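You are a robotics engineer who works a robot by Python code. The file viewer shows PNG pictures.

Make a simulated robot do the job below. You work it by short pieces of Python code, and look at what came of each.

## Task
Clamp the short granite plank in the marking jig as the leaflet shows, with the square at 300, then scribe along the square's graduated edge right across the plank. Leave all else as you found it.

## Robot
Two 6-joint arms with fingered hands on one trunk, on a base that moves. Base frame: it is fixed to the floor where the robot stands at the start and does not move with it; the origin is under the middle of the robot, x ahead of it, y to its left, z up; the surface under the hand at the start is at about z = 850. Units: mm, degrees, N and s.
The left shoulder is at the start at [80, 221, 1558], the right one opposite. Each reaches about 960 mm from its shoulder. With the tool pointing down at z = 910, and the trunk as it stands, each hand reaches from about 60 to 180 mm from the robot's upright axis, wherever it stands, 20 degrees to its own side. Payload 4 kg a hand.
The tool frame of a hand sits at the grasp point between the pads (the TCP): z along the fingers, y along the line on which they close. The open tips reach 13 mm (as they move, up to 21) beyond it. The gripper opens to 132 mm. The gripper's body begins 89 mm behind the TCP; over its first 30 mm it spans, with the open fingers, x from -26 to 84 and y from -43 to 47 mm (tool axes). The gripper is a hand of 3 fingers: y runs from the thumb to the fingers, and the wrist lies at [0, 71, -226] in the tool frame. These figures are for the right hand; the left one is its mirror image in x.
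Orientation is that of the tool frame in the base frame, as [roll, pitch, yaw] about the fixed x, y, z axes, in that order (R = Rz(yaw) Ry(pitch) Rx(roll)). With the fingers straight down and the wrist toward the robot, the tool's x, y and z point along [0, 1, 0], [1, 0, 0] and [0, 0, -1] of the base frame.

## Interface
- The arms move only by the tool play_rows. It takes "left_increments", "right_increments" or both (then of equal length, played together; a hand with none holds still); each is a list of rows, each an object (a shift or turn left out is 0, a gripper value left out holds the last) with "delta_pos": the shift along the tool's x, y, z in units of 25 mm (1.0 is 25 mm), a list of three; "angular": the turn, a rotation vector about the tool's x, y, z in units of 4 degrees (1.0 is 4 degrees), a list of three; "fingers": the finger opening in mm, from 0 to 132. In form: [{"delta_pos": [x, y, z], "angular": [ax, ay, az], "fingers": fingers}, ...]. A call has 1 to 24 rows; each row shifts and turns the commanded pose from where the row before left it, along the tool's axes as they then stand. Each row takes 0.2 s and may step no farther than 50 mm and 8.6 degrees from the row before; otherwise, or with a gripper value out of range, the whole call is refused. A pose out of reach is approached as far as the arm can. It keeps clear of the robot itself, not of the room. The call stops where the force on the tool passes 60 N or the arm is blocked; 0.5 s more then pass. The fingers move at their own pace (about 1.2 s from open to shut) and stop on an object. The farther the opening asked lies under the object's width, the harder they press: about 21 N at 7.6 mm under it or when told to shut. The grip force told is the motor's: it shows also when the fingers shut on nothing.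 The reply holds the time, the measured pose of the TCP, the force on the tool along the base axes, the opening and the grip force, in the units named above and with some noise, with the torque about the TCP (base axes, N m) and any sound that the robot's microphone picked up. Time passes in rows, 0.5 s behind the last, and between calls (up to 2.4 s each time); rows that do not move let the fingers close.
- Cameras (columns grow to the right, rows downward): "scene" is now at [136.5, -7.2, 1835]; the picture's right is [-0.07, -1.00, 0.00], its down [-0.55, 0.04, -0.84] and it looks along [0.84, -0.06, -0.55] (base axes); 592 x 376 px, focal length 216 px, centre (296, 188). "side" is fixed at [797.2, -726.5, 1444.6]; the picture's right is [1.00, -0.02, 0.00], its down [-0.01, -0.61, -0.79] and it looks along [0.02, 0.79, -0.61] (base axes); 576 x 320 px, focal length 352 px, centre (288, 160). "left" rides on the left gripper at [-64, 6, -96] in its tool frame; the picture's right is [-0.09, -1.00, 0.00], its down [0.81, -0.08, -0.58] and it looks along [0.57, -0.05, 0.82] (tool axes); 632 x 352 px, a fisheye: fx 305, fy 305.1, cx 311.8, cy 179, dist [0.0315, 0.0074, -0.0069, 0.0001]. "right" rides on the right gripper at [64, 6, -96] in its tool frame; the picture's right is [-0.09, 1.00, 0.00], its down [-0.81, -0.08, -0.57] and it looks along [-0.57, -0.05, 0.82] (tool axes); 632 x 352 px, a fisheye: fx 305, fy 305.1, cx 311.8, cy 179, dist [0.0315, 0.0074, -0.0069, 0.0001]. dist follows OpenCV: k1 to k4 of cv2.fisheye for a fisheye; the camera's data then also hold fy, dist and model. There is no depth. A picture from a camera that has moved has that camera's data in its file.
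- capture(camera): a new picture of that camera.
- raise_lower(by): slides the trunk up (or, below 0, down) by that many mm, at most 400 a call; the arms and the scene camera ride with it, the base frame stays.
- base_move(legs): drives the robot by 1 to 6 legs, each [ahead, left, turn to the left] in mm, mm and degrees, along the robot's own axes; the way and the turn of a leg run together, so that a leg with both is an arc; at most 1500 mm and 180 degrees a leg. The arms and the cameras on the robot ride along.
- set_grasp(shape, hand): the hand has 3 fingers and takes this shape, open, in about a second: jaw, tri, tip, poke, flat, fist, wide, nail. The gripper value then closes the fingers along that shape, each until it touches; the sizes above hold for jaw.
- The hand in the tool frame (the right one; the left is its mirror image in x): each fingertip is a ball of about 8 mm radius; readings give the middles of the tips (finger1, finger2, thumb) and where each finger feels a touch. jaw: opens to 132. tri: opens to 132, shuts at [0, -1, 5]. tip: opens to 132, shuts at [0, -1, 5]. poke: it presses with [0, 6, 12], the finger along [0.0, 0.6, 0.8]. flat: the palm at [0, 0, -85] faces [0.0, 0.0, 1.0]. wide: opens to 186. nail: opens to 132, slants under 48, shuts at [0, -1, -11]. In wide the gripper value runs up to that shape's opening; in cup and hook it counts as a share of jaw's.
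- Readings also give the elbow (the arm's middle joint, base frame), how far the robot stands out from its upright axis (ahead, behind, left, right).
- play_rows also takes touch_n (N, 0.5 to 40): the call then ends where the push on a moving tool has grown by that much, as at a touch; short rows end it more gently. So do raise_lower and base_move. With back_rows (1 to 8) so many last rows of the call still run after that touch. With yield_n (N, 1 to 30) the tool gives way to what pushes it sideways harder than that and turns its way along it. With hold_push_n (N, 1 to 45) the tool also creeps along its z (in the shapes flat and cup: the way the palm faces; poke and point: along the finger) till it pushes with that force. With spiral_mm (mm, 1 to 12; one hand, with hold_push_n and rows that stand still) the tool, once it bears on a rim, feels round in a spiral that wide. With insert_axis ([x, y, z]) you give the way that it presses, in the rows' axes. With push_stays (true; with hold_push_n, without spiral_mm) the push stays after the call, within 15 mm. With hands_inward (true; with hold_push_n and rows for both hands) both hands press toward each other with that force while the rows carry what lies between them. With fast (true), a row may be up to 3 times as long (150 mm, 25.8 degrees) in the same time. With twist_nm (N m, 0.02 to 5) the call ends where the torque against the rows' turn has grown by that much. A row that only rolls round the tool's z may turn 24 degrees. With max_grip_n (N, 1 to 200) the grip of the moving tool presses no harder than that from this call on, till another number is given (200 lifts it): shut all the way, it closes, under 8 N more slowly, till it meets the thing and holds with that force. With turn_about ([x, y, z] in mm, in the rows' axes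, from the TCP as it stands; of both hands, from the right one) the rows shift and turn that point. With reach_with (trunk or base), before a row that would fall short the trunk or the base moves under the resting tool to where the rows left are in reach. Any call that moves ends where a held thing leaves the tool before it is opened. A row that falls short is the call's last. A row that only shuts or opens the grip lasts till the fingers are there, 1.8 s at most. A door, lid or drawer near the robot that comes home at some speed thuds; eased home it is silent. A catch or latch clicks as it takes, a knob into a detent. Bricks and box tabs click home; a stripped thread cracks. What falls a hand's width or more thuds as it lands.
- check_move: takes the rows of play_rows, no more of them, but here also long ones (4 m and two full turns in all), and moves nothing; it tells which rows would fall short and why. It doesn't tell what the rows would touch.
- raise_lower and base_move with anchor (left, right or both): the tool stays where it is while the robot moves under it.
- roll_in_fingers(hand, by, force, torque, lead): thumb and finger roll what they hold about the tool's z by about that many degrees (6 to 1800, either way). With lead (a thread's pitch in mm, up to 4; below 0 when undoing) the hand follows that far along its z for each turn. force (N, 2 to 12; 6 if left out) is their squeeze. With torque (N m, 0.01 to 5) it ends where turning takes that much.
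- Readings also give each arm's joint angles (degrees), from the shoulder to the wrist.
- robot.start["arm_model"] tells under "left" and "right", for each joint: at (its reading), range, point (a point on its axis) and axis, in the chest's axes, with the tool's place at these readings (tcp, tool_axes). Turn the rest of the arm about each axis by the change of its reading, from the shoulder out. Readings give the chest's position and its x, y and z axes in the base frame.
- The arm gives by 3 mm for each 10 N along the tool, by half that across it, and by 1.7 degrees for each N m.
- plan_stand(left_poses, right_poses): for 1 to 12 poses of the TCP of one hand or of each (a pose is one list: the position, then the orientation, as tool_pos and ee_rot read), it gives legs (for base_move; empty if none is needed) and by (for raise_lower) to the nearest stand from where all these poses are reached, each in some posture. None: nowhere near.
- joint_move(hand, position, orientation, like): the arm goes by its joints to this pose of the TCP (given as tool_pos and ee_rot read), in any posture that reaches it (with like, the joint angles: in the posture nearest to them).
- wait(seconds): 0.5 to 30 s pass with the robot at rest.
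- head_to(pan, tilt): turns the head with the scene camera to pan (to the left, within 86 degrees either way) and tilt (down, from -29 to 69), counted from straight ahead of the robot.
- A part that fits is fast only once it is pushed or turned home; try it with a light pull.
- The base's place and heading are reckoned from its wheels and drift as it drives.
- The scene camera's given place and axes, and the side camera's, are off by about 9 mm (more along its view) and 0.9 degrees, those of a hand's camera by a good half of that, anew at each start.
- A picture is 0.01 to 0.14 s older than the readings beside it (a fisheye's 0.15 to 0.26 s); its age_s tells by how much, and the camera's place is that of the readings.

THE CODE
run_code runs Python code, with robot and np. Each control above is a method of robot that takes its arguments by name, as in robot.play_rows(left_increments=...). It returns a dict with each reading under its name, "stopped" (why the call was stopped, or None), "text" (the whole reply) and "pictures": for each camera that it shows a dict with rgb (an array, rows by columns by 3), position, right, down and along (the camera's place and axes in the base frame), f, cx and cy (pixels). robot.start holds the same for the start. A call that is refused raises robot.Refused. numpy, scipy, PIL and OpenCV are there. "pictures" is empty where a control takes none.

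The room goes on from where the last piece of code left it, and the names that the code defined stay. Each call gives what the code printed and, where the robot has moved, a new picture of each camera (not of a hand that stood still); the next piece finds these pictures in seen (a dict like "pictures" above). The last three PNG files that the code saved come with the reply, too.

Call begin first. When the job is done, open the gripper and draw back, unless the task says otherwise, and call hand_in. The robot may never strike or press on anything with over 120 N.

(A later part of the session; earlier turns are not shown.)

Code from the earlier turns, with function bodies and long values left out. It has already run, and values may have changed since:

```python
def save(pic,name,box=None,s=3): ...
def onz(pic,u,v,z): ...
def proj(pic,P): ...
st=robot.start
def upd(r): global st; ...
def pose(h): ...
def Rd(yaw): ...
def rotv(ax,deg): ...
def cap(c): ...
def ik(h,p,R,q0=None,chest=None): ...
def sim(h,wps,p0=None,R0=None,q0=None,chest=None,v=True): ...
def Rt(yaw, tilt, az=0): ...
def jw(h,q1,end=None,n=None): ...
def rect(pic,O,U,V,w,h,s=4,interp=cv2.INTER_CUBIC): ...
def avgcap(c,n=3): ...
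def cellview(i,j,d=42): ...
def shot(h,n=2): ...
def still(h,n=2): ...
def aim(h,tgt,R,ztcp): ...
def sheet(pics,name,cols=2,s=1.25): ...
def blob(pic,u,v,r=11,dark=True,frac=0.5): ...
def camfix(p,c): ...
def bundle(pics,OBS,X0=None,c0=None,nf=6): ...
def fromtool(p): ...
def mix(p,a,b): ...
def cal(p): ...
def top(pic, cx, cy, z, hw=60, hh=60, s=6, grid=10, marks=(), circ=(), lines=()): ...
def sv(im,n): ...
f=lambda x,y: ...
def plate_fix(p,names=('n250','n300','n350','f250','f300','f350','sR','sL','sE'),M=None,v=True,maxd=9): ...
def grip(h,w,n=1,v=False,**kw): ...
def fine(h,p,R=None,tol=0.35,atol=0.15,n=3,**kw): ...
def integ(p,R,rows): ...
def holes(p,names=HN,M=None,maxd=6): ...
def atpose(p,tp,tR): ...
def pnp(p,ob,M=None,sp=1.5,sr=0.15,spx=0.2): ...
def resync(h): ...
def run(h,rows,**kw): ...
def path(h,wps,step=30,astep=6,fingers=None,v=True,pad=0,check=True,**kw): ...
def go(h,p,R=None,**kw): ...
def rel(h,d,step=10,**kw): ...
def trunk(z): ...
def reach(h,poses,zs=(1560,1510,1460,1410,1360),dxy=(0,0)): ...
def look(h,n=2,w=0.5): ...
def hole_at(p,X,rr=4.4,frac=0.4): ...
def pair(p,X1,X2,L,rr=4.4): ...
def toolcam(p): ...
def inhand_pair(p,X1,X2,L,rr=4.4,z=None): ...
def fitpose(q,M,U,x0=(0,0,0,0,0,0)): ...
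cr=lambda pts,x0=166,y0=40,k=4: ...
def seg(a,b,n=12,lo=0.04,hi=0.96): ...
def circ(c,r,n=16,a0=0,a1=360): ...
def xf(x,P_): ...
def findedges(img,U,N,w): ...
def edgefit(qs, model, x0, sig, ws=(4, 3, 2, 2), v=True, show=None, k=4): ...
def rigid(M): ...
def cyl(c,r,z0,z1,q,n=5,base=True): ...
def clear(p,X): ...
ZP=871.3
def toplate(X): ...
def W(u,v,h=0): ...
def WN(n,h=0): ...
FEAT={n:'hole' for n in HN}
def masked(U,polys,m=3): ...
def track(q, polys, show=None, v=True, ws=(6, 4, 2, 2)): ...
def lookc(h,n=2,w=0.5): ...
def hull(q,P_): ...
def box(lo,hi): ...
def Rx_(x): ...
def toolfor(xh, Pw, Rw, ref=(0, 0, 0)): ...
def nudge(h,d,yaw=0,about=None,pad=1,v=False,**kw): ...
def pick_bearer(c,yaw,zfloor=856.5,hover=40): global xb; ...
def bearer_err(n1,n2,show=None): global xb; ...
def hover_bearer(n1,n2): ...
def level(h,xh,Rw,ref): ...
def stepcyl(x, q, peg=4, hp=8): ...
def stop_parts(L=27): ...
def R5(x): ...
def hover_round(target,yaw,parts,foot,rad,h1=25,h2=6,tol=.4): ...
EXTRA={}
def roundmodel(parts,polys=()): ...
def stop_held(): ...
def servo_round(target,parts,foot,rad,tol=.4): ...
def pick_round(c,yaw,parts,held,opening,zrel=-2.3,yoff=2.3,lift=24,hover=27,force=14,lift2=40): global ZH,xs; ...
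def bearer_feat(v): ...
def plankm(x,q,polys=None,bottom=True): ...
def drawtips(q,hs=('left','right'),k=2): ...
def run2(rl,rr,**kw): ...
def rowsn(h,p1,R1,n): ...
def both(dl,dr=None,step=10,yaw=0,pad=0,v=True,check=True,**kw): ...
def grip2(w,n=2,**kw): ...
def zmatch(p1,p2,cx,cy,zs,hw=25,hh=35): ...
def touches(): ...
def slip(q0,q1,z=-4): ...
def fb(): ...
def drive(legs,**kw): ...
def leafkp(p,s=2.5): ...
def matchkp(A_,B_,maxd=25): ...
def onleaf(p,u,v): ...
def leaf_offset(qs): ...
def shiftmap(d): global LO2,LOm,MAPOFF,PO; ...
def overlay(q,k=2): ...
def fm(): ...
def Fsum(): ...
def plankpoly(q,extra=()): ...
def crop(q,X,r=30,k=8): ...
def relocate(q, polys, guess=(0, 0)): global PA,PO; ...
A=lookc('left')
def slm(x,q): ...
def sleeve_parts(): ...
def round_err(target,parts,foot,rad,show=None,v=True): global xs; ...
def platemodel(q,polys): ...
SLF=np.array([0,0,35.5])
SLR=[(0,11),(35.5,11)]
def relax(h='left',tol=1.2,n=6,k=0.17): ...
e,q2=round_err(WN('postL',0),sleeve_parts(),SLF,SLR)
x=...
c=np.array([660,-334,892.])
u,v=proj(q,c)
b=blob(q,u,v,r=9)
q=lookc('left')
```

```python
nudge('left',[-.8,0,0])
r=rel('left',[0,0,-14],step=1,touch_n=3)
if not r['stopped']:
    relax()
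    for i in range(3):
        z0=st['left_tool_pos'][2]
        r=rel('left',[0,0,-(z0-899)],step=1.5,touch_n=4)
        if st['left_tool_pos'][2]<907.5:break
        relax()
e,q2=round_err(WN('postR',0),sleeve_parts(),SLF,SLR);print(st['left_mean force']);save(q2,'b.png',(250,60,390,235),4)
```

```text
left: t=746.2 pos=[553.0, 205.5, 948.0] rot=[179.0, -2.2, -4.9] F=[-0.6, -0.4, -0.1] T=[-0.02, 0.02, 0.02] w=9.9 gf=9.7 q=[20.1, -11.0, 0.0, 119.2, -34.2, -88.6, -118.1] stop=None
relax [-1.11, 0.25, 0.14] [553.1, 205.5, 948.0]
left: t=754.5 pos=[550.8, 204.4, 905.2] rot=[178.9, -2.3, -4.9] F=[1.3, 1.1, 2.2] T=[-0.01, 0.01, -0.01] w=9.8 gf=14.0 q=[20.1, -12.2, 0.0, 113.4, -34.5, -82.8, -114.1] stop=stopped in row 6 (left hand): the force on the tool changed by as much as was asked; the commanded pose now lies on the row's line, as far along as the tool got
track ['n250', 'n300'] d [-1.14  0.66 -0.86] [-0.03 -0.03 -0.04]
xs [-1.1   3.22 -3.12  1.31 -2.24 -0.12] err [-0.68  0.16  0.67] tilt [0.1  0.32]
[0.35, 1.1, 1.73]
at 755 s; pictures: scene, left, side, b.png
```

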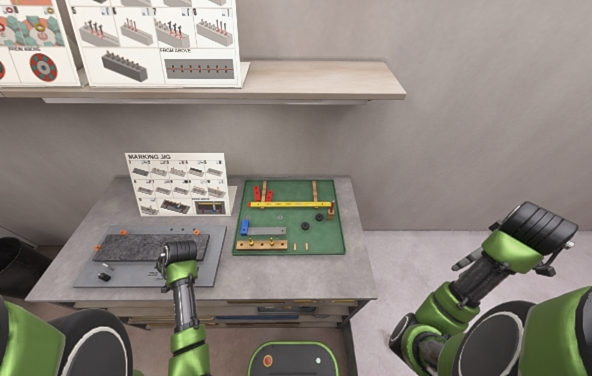

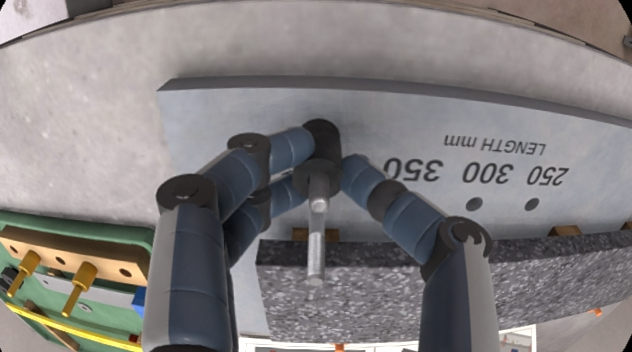

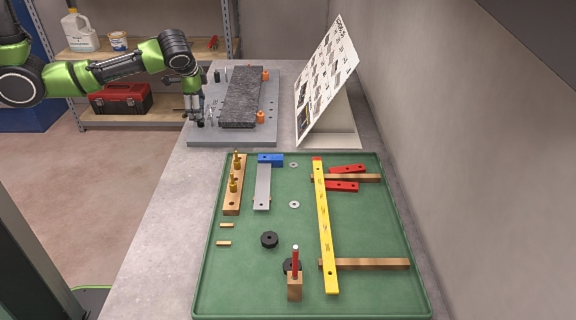

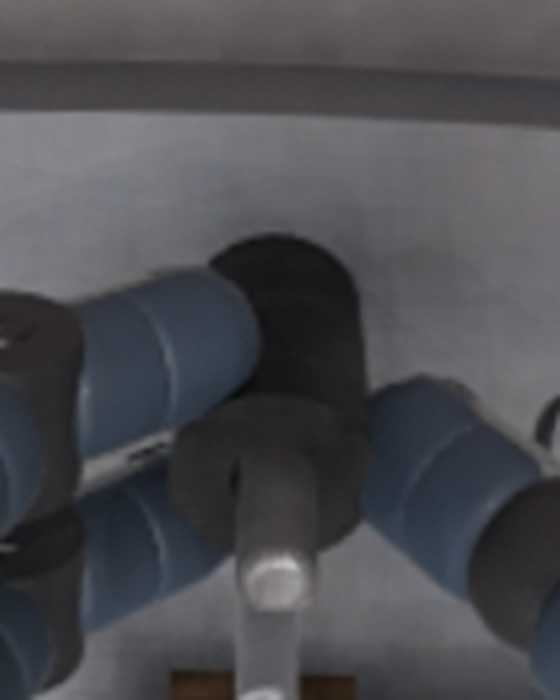

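```python
grip('left',40,2,max_grip_n=200);rel('left',[0,0,90],step=20,v=False)
FEAT.pop('postR',None);EXTRA['slR']=lambda q:np.vstack([cyl(WN('postR'),11,ZP,ZP+35,q,8)])
print('leaflet corner',onz(A,*f(610,131),852))
path('left',[([640,100,1040],Rd(-40)),([780,-60,1090],Rd(-60))],v=False);trunk(1350)
upd(robot.set_grasp(shape='poke',hand='left'));upd(robot.wait(seconds=1));print(st['left_fingertips'],st['left_grip_width'])
go('left',[960,-50,935],Rd(-65))
q=lookc('left');sv(drawtips(q,('left',)),'a.png');sv(top(q,960,-40,868.5,70,90,5),'b.png')
```

```text
!! off [ 0.42 -3.    4.1 ]
leaflet corner [841.83 109.81 852.  ]
trunk [167.8, -178.7, 1349.4] None
[[-12.0, 12.7, -22.0], [11.7, 12.8, -21.3], [0.1, 25.7, -12.2]] 0.2
left: t=768.8 pos=[959.2, -51.5, 933.8] rot=[179.9, -0.2, -65.0] F=[-0.1, -0.1, 0.4] T=[0.01, -0.01, 0.02] w=0.2 gf=0.0 q=[-9.5, 49.9, 0.0, 50.7, -23.7, -68.0, -141.7] stop=None
at 769 s; pictures: scene, right, left, side, a.png, b.png
```

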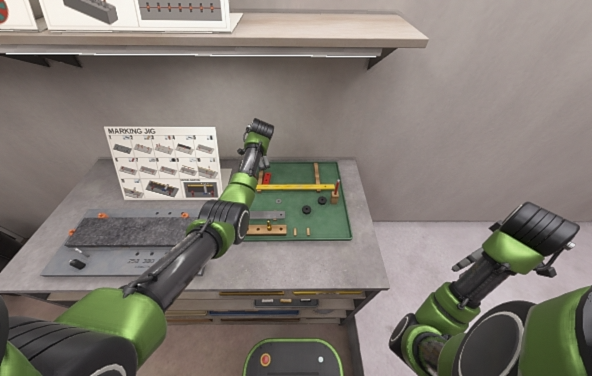

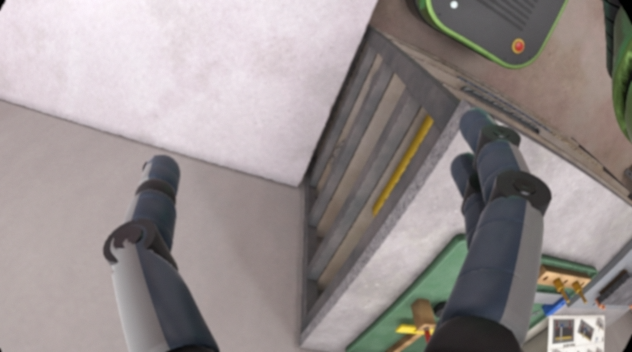

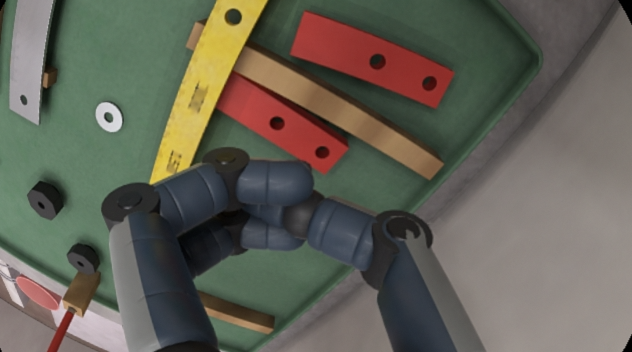

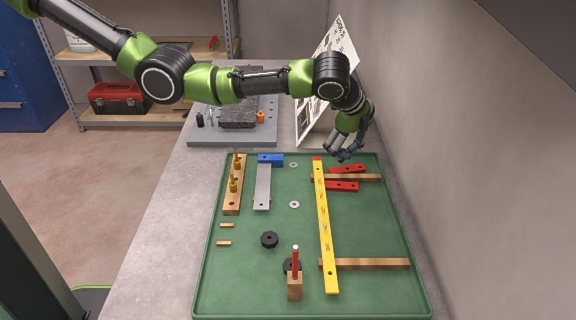

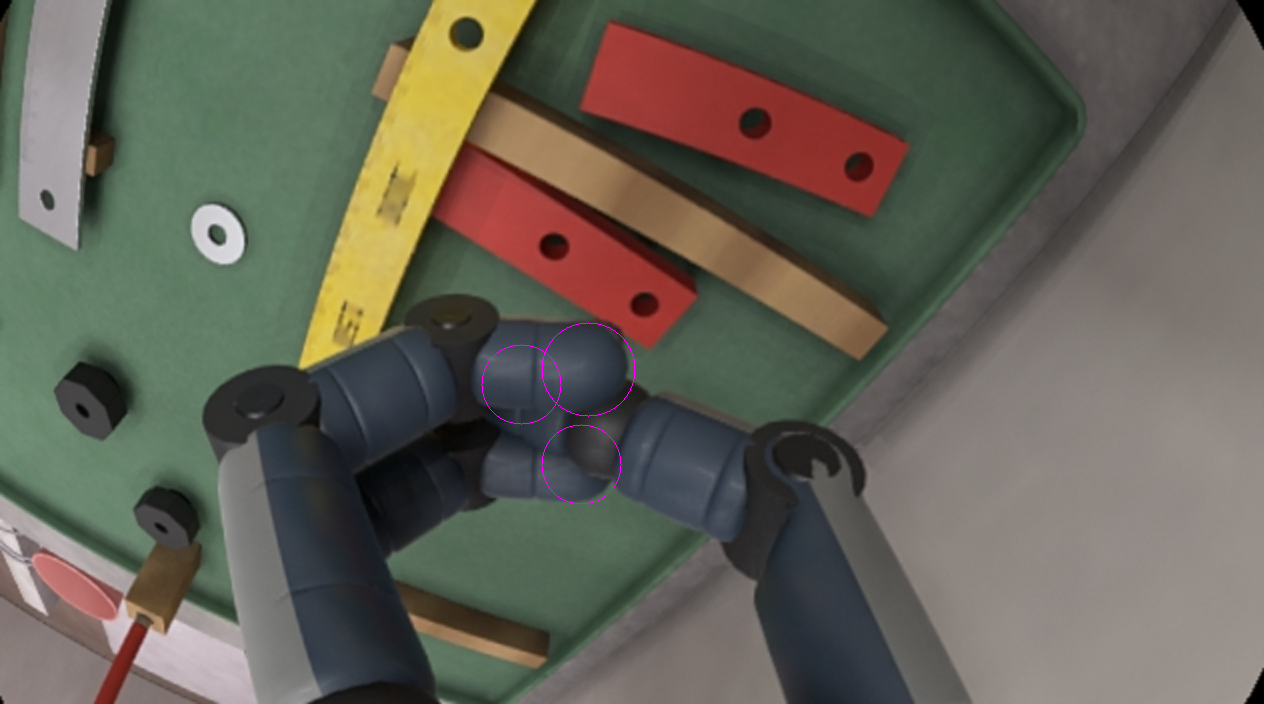

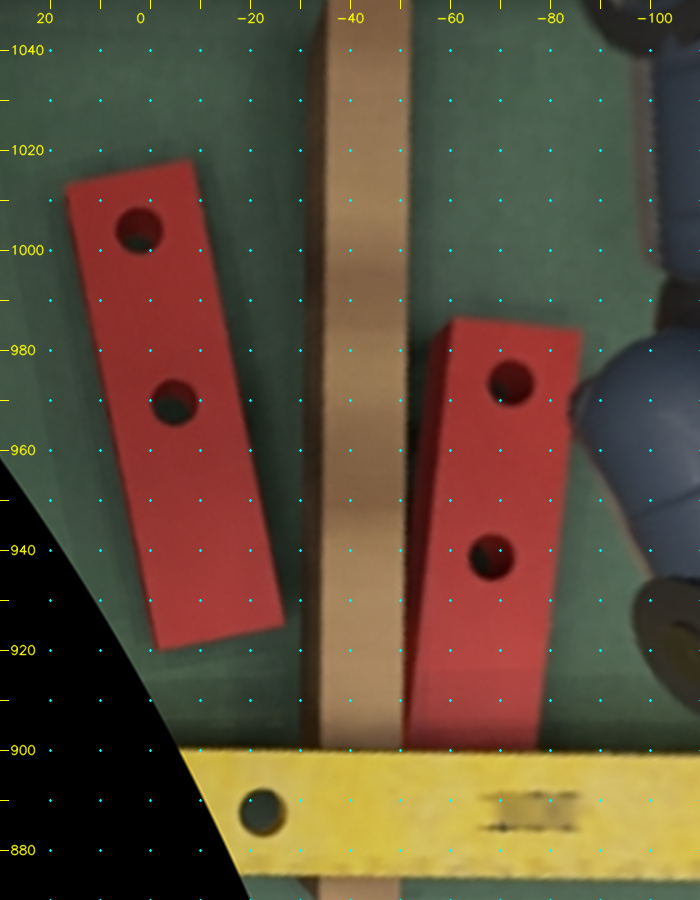

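```python
rel('left',[0,0,15],v=False)
ims=[]
for w in(132,66,0):
    grip('left',w,4);print(w,st['left_fingertips'],st['left_grip_width'],st['left_grip_force'],st['left_shape'])
    ims.append(cap('left')['rgb'])
sheet(ims,'a.png',2,1)
```

```text
132 [[-12.0, 12.7, -22.0], [11.7, 12.8, -21.3], [0.1, 25.7, -12.2]] 0.2 0.1 poke
66 [[-12.0, 12.7, -22.0], [11.7, 12.8, -21.3], [0.1, 25.7, -12.2]] 0.2 0.0 poke
0 [[-12.0, 12.7, -22.0], [11.7, 12.8, -21.3], [0.1, 25.7, -12.2]] 0.2 0.1 poke
at 778 s; pictures: scene, left, side, a.png
```

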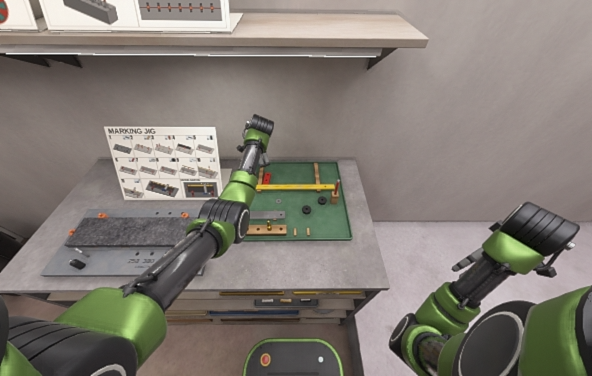

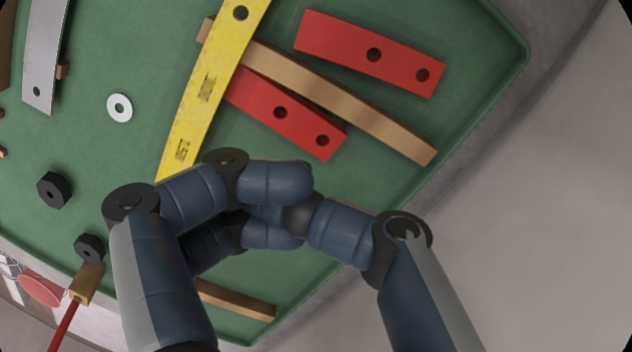

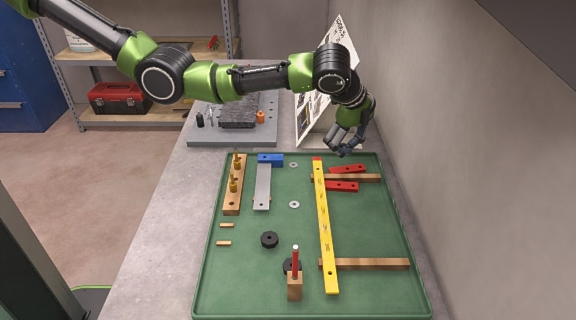

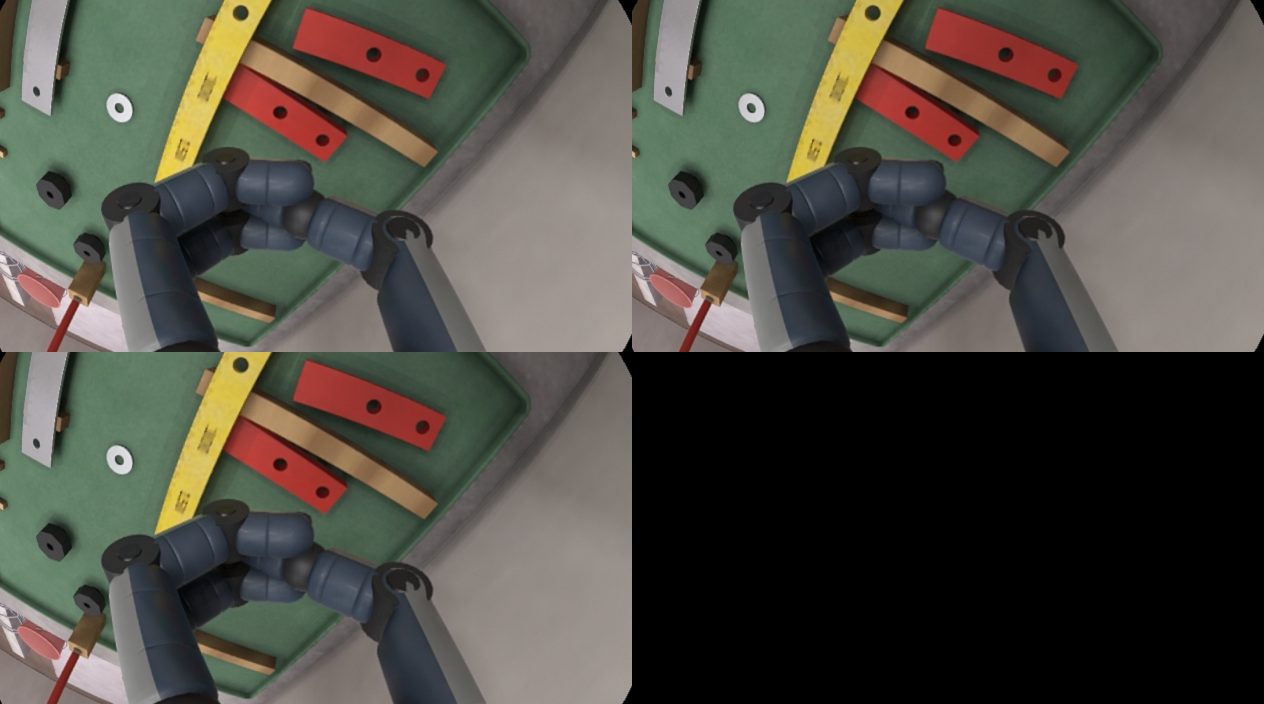

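```python
upd(robot.set_grasp(shape='jaw',hand='left'));grip('left',132,4);print(st['left_fingertips'])
r=upd(robot.set_grasp(shape='poke',hand='left'));print(r['left_fingertips'],r['stopped']);upd(robot.wait(seconds=1.5));print(st['left_fingertips'])
print([l for l in r['text'].split('\n') if 'left' in l or ':' not in l])
save(avgcap('side',3),'a.png',(300,90,390,200),9)
```

```text
[[-11.7, 74.6, 5.7], [12.2, 74.4, 4.3], [0.0, -74.6, 4.3]]
[[-11.7, 14.4, -20.6], [11.9, 12.9, -20.0], [-0.5, 26.8, -11.2]] None
[[-12.6, 13.6, -21.1], [12.4, 14.3, -21.9], [-0.3, 25.7, -13.9]]
['left_tool_pos: [960.1, -53.0, 948.2]', 'left_ee_rot: [180.0, -0.2, -65.0]', 'left_force: [0.4, -0.2, 0.2]', 'left_torque: [0.0, -0.02, 0.01]', 'left_grip_width: 0.0', 'left_grip_force: 0.0', 'left_shape: poke', 'left_fingertips: [[-11.7, 14.4, -20.6], [11.9, 12.9, -20.0], [-0.5, 26.8, -11.2]]', 'left_joint angles: [-9.5, 50.1, 0.0, 52.7, -23.5, -70.0, -142.5]', 'left_elbow: [556.5, -18.1, 1135.6]', 'trunk travel left (down, up): [-602.0, 238.0]']
at 783 s; pictures: scene, side, a.png
```

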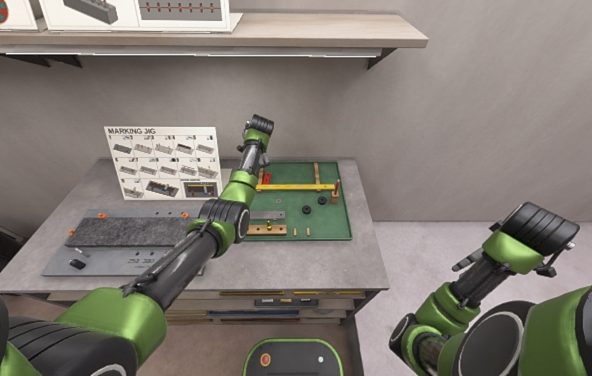

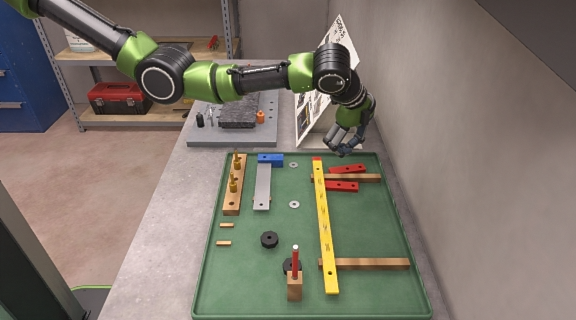

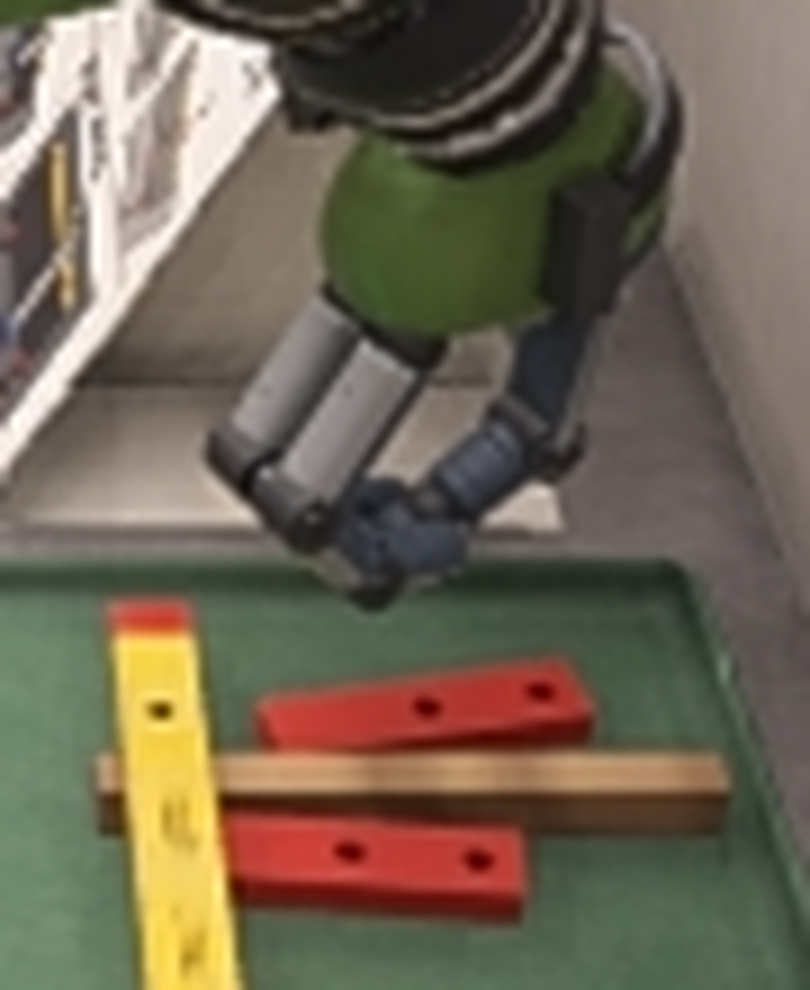

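```python
upd(robot.set_grasp(shape='jaw',hand='left'));grip('left',110,3);print(st['left_fingertips'])
TH=np.array([0.1,-63.3,4.2])
RP=Rd(-72)@rotv([1,0,0],-14)
def thumb_at(X,R=None):R=RP if R is None else R;return np.array(X,float)-R@TH,R
ZS=868.5
def strap_holes(q,h,m):
    a,b=pair(q,np.r_[h[:2],ZS],np.r_[m[:2],ZS],35)
    return [onz(q,*hole_at(q,np.r_[X[:2],ZS])[:2],ZS) for X in(h,m)]
path('left',[thumb_at([969.5,-5,930])],v=False);path('left',[thumb_at([969.5,-5,905])],step=10)
q=lookc('left');Ah,Am=strap_holes(q,[1004,2.3],[969.5,-5]);print(Ah,Am);sv(drawtips(q,('left',)),'a.png')
print('thumb',q['tp']+q['tR']@TH)
```

```text
[[-12.1, 62.8, 5.0], [11.5, 62.5, 5.4], [0.7, -63.8, 3.9]]
left: t=787.6 pos=[912.9, -25.2, 925.9] rot=[166.1, 0.0, -72.0] F=[-0.2, -0.2, 1.1] T=[-0.01, -0.04, 0.0] w=109.9 gf=0.1 q=[-5.0, 48.5, 0.0, 53.4, -10.5, -77.8, -155.8] stop=None
[1004.57    2.76  868.8 ] [970.27  -4.18 868.8 ] mid [987.42  -0.71 868.8 ] ang -168.57 [9.3 9.2]
[1004.76    2.67  868.5 ] [970.39  -4.28 868.5 ]
thumb [969.91  -5.66 905.81]
at 788 s; pictures: scene, left, side, a.png
```

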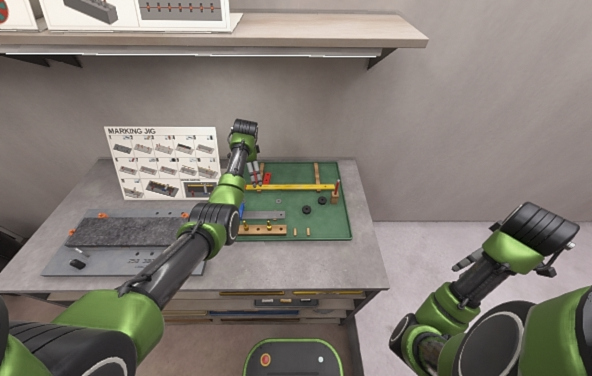

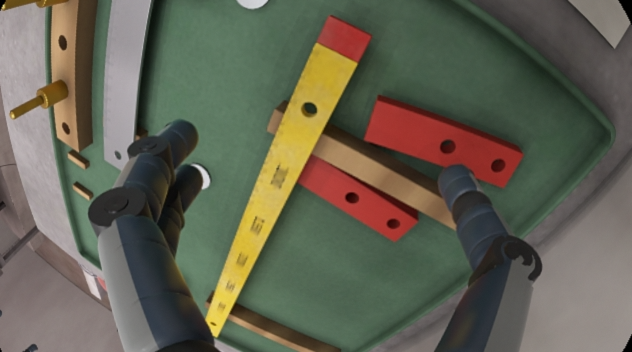

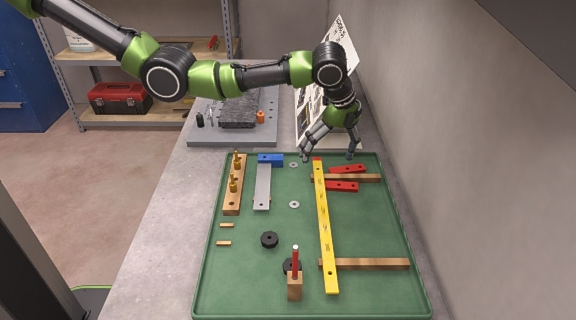

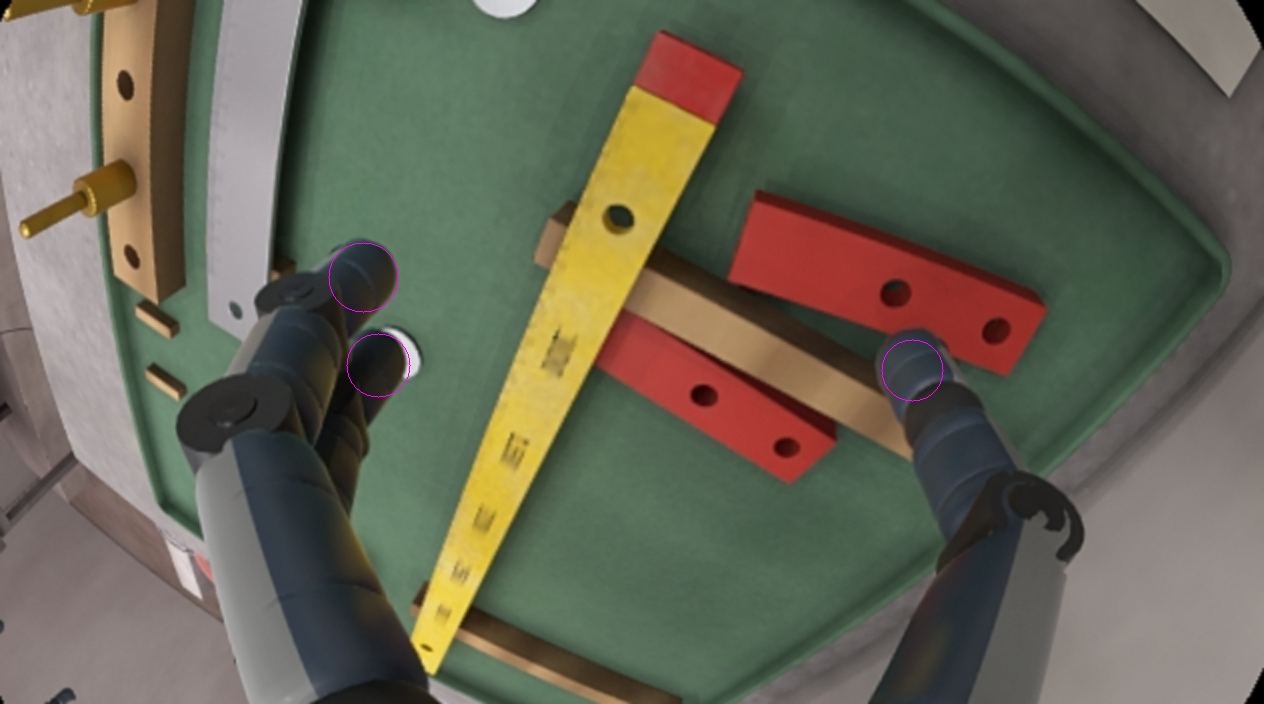

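```python
def press(Ft=4,n=6,h='left'):
    for i in range(n):
        r=upd(robot.wait(seconds=.5));F=r[h+'_mean force'][2]
        if abs(F-Ft)<1:break
        nudge(h,[0,0,np.clip((F-Ft)*.35,-1.2,1.2)],check=False)
    print('press',r[h+'_mean force'],r[h+'_tool_pos'])
def drag(d,Ft=4,seg_=8):
    d=np.array(d,float);n=int(np.ceil(np.linalg.norm(d)/seg_))
    for i in range(n):
        rel('left',np.r_[d/n,0],step=2,pad=2,v=False,check=False);F=np.array(st['left_mean force']);print(st['left_tool_pos'],F)
        if np.hypot(*F[:2])>10:print('held');return False
        if abs(F[2]-Ft)>1.5:nudge('left',[0,0,np.clip((F[2]-Ft)*.3,-1,1)],check=False)
    return True
d=Am-(q['tp']+q['tR']@TH);nudge('left',[d[0],d[1],-20])
rel('left',[0,0,-14],step=1,touch_n=2.5);press(4)
print('thumb',pose('left')[0]+pose('left')[1]@np.array(st['left_fingertips'][2]),st.get('left_touch'))
drag([10,13])
rel('left',[0,0,30],step=6,v=False)
q=lookc('left');sv(top(q,975,-20,ZS,70,90,5),'a.png')
```

```text
left: t=792.6 pos=[913.2, -24.5, 896.4] rot=[166.3, 0.0, -72.1] F=[-0.7, -1.2, 0.5] T=[0.03, -0.09, -0.03] w=110.6 gf=0.0 q=[-4.8, 48.2, 0.0, 49.4, -10.7, -73.3, -155.0] stop=stopped in row 12 (left hand): the force on the tool changed by as much as was asked; the commanded pose now lies on the row's line, as far along as the tool got
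press [0.09, -0.32, 3.19] [912.2, -23.3, 895.8]
thumb [970.76  -4.74 876.64] [None, None, [-2.1, -71.5, 12.4]]
[915.7, -20.4, 896.2] [-0.57 -0.98  3.87]
[919.5, -16.3, 896.5] [-0.49 -0.63  3.05]
!! off [ 1.39 -4.11  2.7 ]
[923.9, -13.3, 897.3] [-0.75 -0.82  3.35]
at 801 s; pictures: scene, left, side, a.png
```

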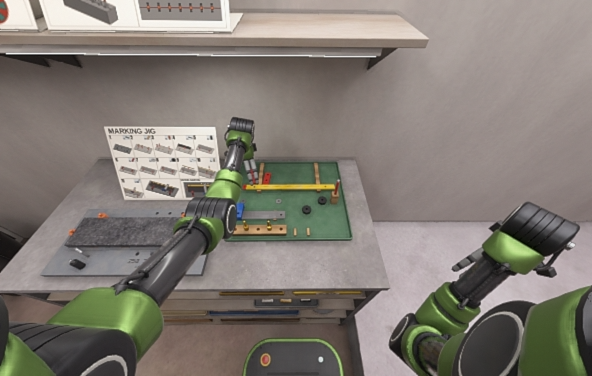

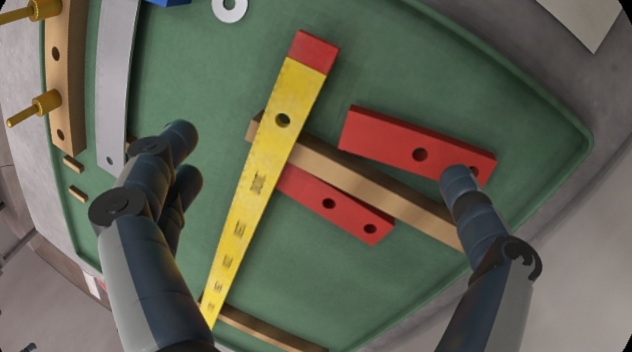

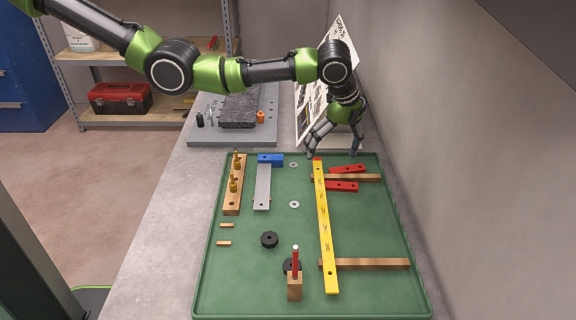

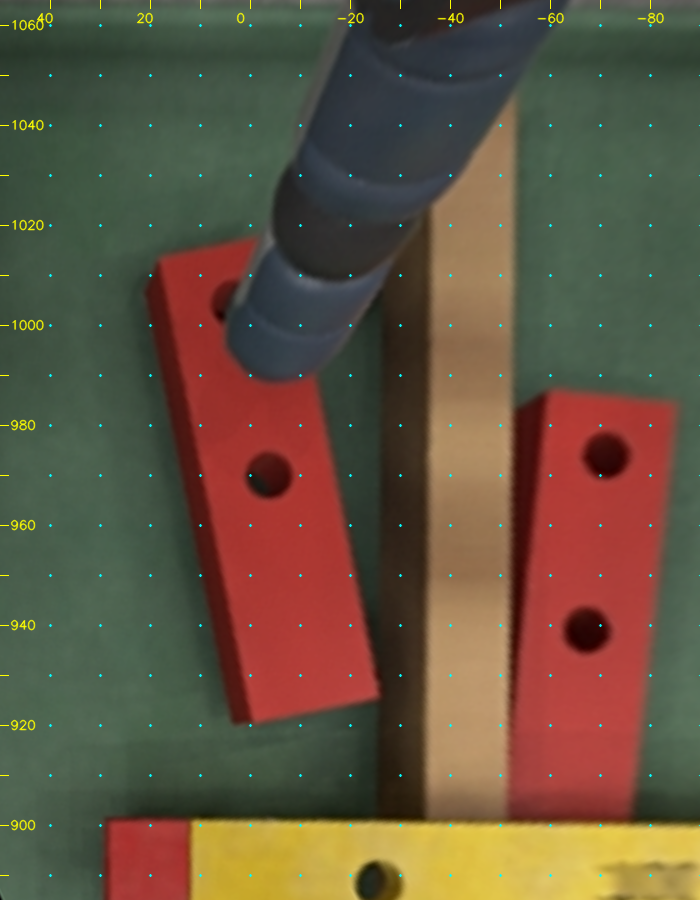

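```python
grip('left',132,3);print(st['left_fingertips'])
TH=np.array([0.1,-74.8,3.8]);RP=Rd(-72)@rotv([1,0,0],-8)
path('left',[thumb_at([970,-4,903])],step=8,pad=1,v=False)
q=lookc('left');Ah,Am=strap_holes(q,[1004,3],[970,-4])
d=Am-(q['tp']+q['tR']@TH);nudge('left',[d[0],d[1],-18])
rel('left',[0,0,-14],step=1,touch_n=2.5);press(4)
print('thumb',pose('left')[0]+pose('left')[1]@np.array(st['left_fingertips'][2]),st['left_fingertips'][2],st.get('left_touch'))
q=lookc('left');save(q,'b.png',(330,90,560,260),4)
drag([5,6]);print(st.get('left_touch'))
q=lookc('left');save(q,'c.png',(330,90,560,260),4)
```

```text
[[-12.9, 74.0, 4.9], [11.8, 74.0, 6.1], [0.3, -75.8, 4.1]]
[1005.17    3.11  868.38] [970.87  -3.83 868.38] mid [988.02  -0.36 868.38] ang -168.56 [9.4 9.2]
left: t=808.0 pos=[901.2, -26.2, 887.7] rot=[172.0, 0.0, -72.1] F=[-0.5, -0.9, 1.3] T=[-0.01, -0.06, -0.05] w=131.7 gf=0.0 q=[-6.2, 40.9, 0.0, 61.2, -13.8, -72.8, -153.9] stop=stopped in row 13 (left hand): the force on the tool changed by as much as was asked; the commanded pose now lies on the row's line, as far along as the tool got
press [-0.87, -0.24, 3.04] [901.3, -26.0, 887.3]
thumb [972.52  -3.91 873.79] [1.0, -75.7, 3.4] [None, None, [-0.6, -78.2, 11.6]]
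[906.4, -22.1, 889.4] [-0.19 -0.83  1.79]
[None, None, [0.4, -79.2, 10.4]]
at 812 s; pictures: scene, left, side, b.png, c.png
```

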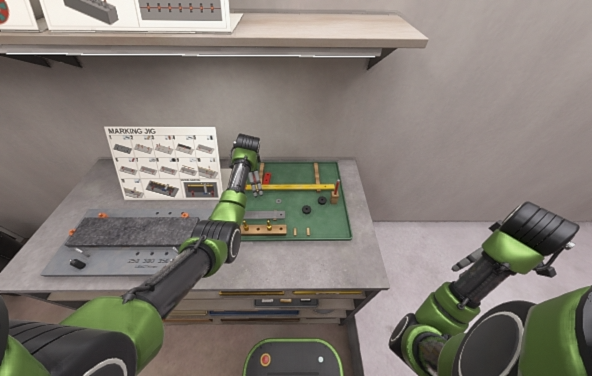

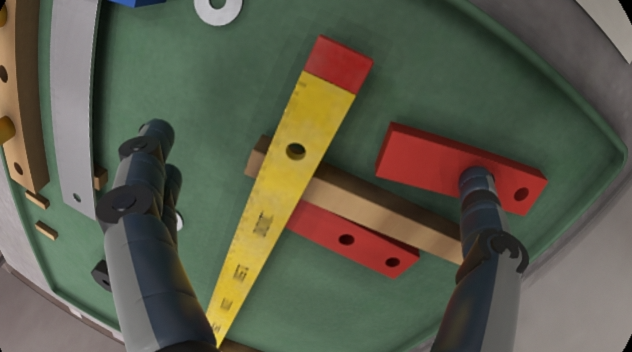

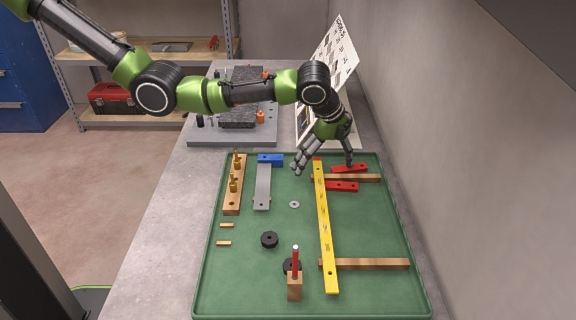

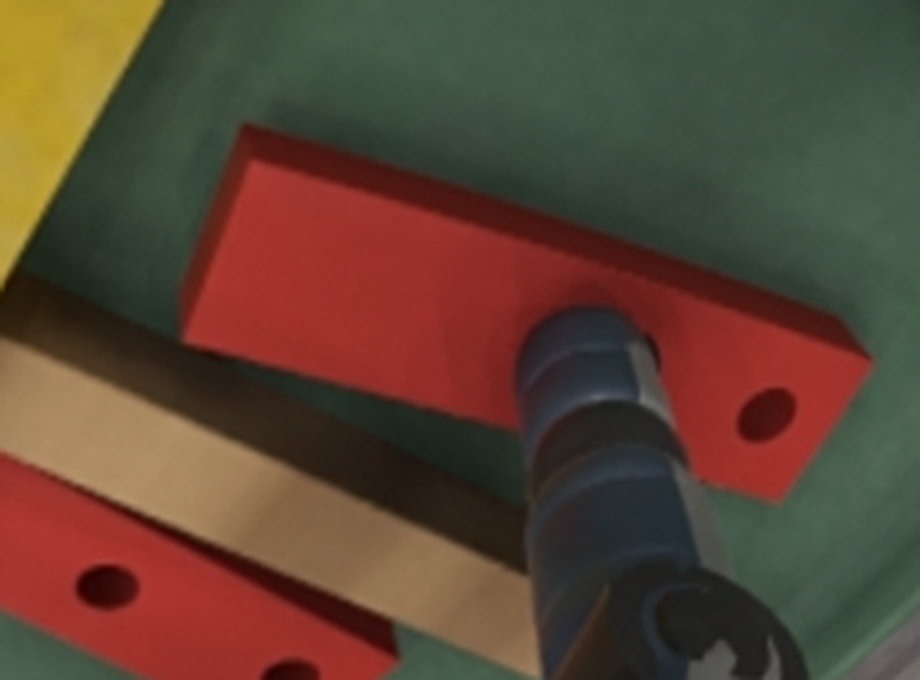

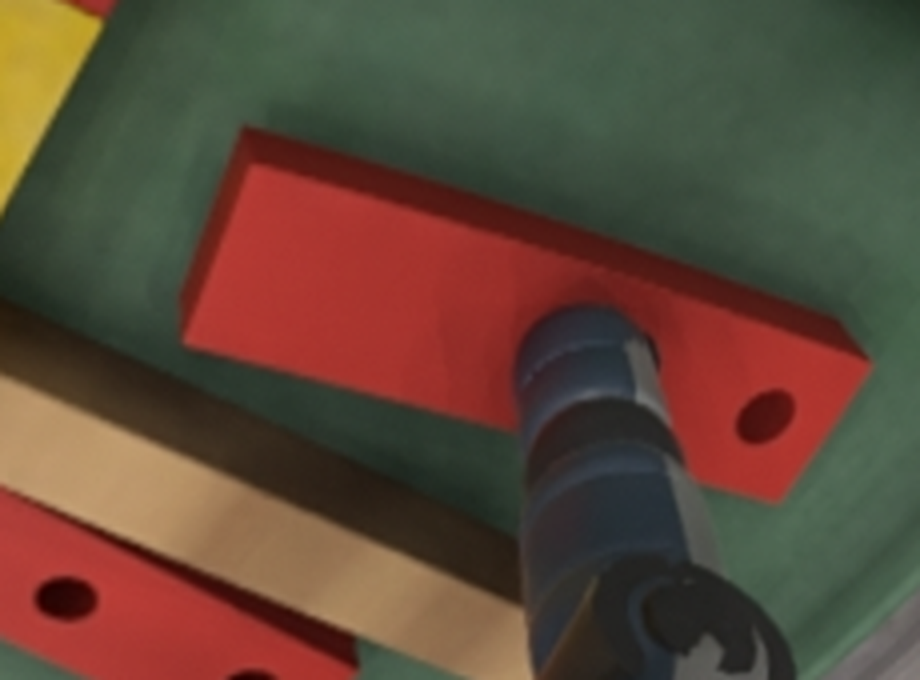

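```python
drag([5.5,6]);rel('left',[0,0,30],step=6,v=False)
path('left',[thumb_at([939,-68,905])],step=15,pad=1,v=False)
q=lookc('left');Bh,Bm=strap_holes(q,[974,-71],[939,-67.5]);print(Bh,Bm)
d=Bm-(q['tp']+q['tR']@TH);nudge('left',[d[0]-1,d[1],-20])
rel('left',[0,0,-14],step=1,touch_n=2.5);press(4)
print('thumb',pose('left')[0]+pose('left')[1]@np.array(st['left_fingertips'][2]),st.get('left_touch'))
ok=drag([20,-4])
q=lookc('left');sv(top(q,965,-40,ZS,80,95,4.5),'a.png')
```

```text
[907.5, -19.0, 889.5] [-0.86 -0.48  3.  ]
[911.1, -14.9, 889.0] [-1.09 -0.62  2.75]
[974.62 -70.96 868.69] [939.8  -67.41 868.69] mid [957.21 -69.19 868.69] ang 174.17 [8.9 9.3]
[974.77 -71.02 868.5 ] [939.91 -67.46 868.5 ]
left: t=823.1 pos=[868.8, -90.4, 890.6] rot=[172.2, 0.1, -72.1] F=[0.6, -0.8, 2.5] T=[0.05, -0.08, -0.04] w=131.8 gf=0.0 q=[-12.7, 36.9, 0.0, 68.3, -16.7, -77.4, -148.4] stop=stopped in row 14 (left hand): the force on the tool changed by as much as was asked; the commanded pose now lies on the row's line, as far along as the tool got
press [0.28, 0.43, 3.72] [868.3, -91.2, 888.3]
thumb [938.83 -67.84 874.99] [None, None, [-1.3, -77.0, 11.4]]
[873.5, -92.5, 888.9] [-1.55  0.35  4.4 ]
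[882.2, -94.2, 888.4] [-0.93  0.5   3.53]
[888.0, -94.7, 888.3] [-1.02  0.01  5.  ]
at 830 s; pictures: scene, left, side, a.png
```

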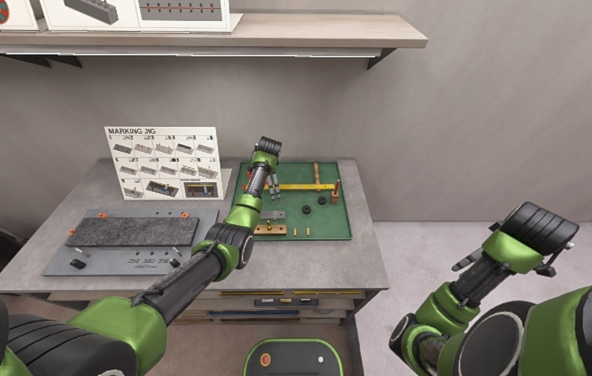

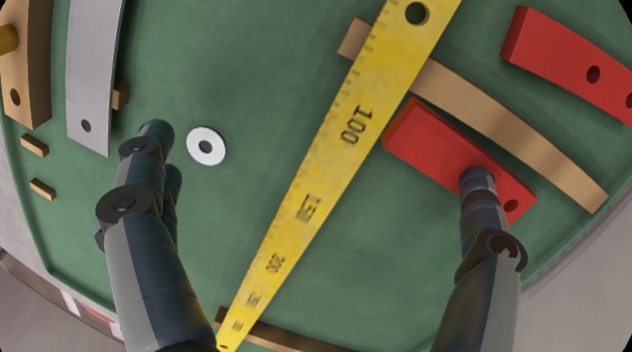

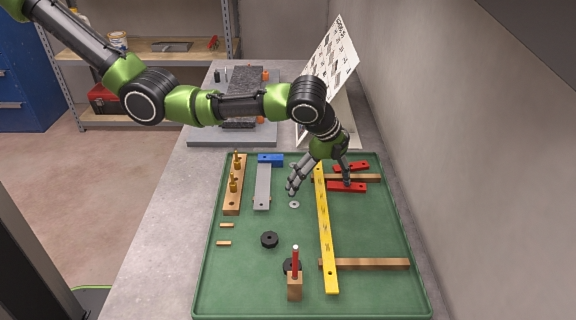

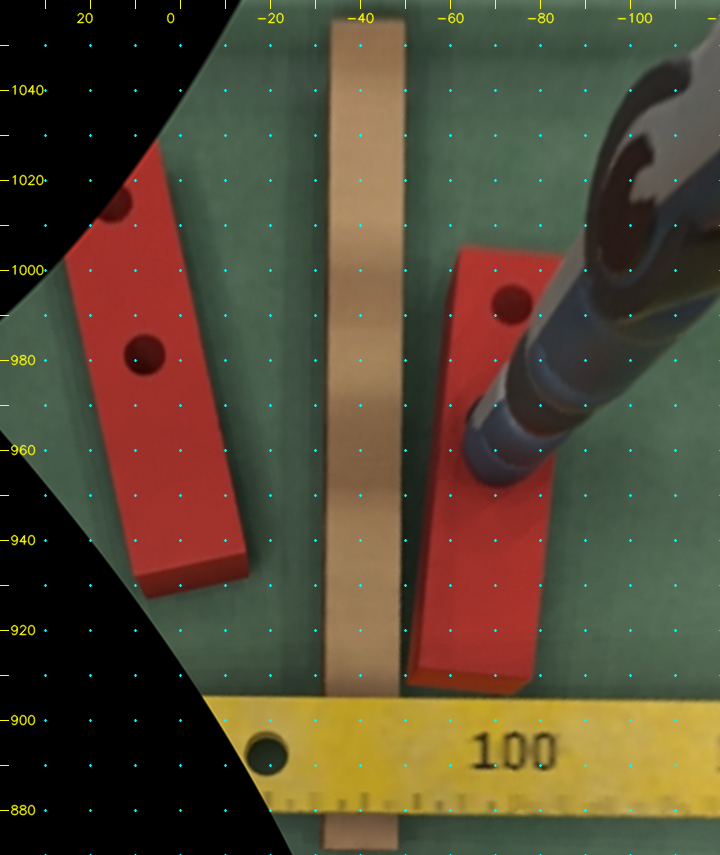

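```python
ok=drag([22,-20],seg_=15) and drag([0,-60],seg_=15)
rel('left',[0,0,40],step=6,v=False)
q=lookc('left');sv(top(q,975,-130,ZS,90,95,4.5),'a.png')
```

```text
[897.8, -102.7, 887.4] [-1.61  1.44  5.5 ]
[908.9, -113.8, 889.5] [-1.23  0.84  5.05]
[911.1, -129.1, 889.3] [0.36 1.45 3.61]
[911.1, -143.5, 887.9] [0.2  1.58 5.75]
[910.5, -159.0, 888.7] [-0.97  1.58  5.12]
[911.1, -176.1, 887.5] [0.01 1.63 5.41]
at 846 s; pictures: scene, left, side, a.png
```

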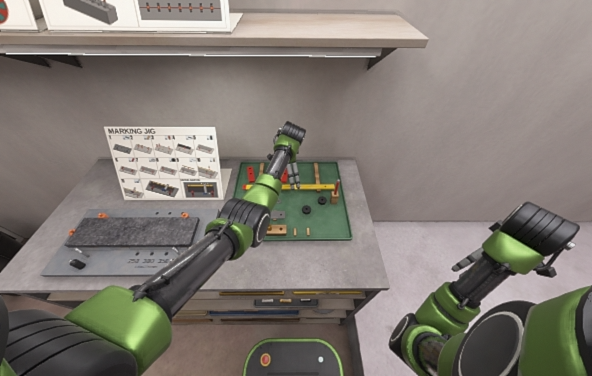

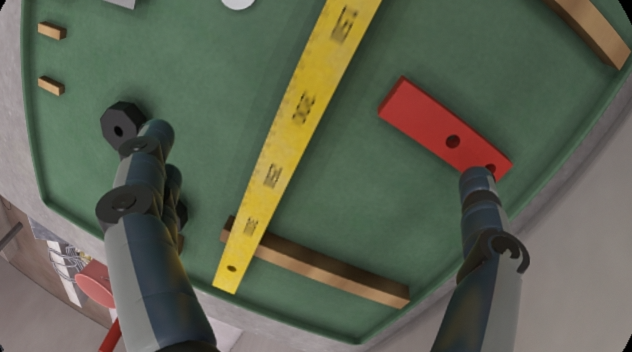

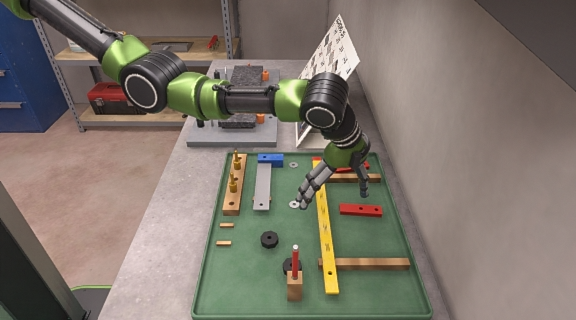

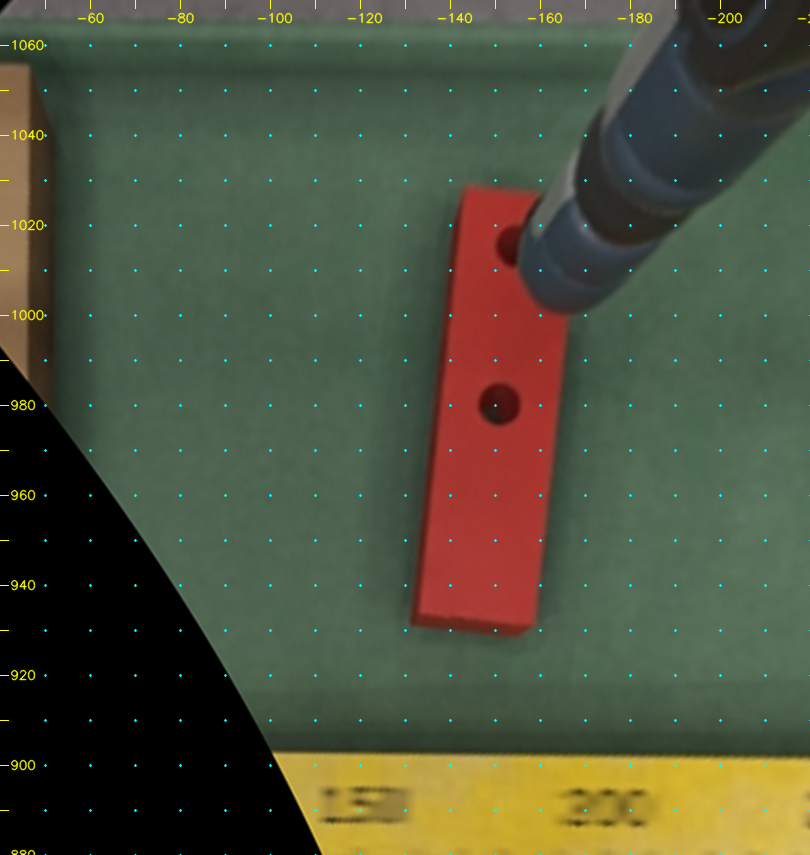

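```python
reach('left',[([980,-151,871],Rd(-96)),([980,-151,920],Rd(-96)),([981,8,871],Rd(-78.5)),([722,-320,871],Rd(-22)),([722,-320,915],Rd(-22)),([722,-320,871],Rd(-112)),([722,-320,930],Rd(-112))],zs=(1350,1380,1400))
ES=np.vstack([seg([-47,13,0],[48,13,0],20),seg([-47,-13,0],[48,-13,0],20),seg([-47,-13,0],[-47,13,0],8),seg([48,-13,0],[48,13,0],8),circ([-35,0,0],4.6),circ([0,0,0],4.6)])
grip('left',106,2)
go('left',[980,-151,915],Rd(-96),step=15,pad=1)
q=lookc('left');Bh,Bm=strap_holes(q,[1015,-154.5],[980,-151]);print(Bh,Bm,q['tp']);sv(top(q,975,-150,ZS,60,95,4.5),'a.png')
```

```text
1350  [--13] [22 -46 -166] [29 -46 -158] [55 -109 -77] [61 -114 -82] [83 -70 -162] [89 -78 -164]
1380  [--26] [--6] [--2] [50 -105 -74] [58 -111 -79] [79 -65 -161] [86 -74 -163]
1400  [--33] [--115] [--14] [46 -102 -71] [54 -108 -77] [76 -62 -160] [84 -71 -162]
left: t=849.3 pos=[978.1, -151.8, 911.2] rot=[180.0, 0.0, -95.9] F=[-0.5, -0.7, 0.2] T=[0.01, 0.03, 0.0] w=106.1 gf=0.1 q=[-14.6, 58.5, 0.0, 30.2, -8.5, -49.2, -166.7] stop=None
[1014.09 -154.2   868.89] [ 979.31 -150.3   868.89] mid [ 996.7  -152.25  868.89] ang 173.59 [9.1 9.1]
[1014.2  -154.41  868.5 ] [ 979.32 -150.49  868.5 ] [ 978.81 -151.53  912.72]
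at 850 s; pictures: scene, left, side, a.png
```

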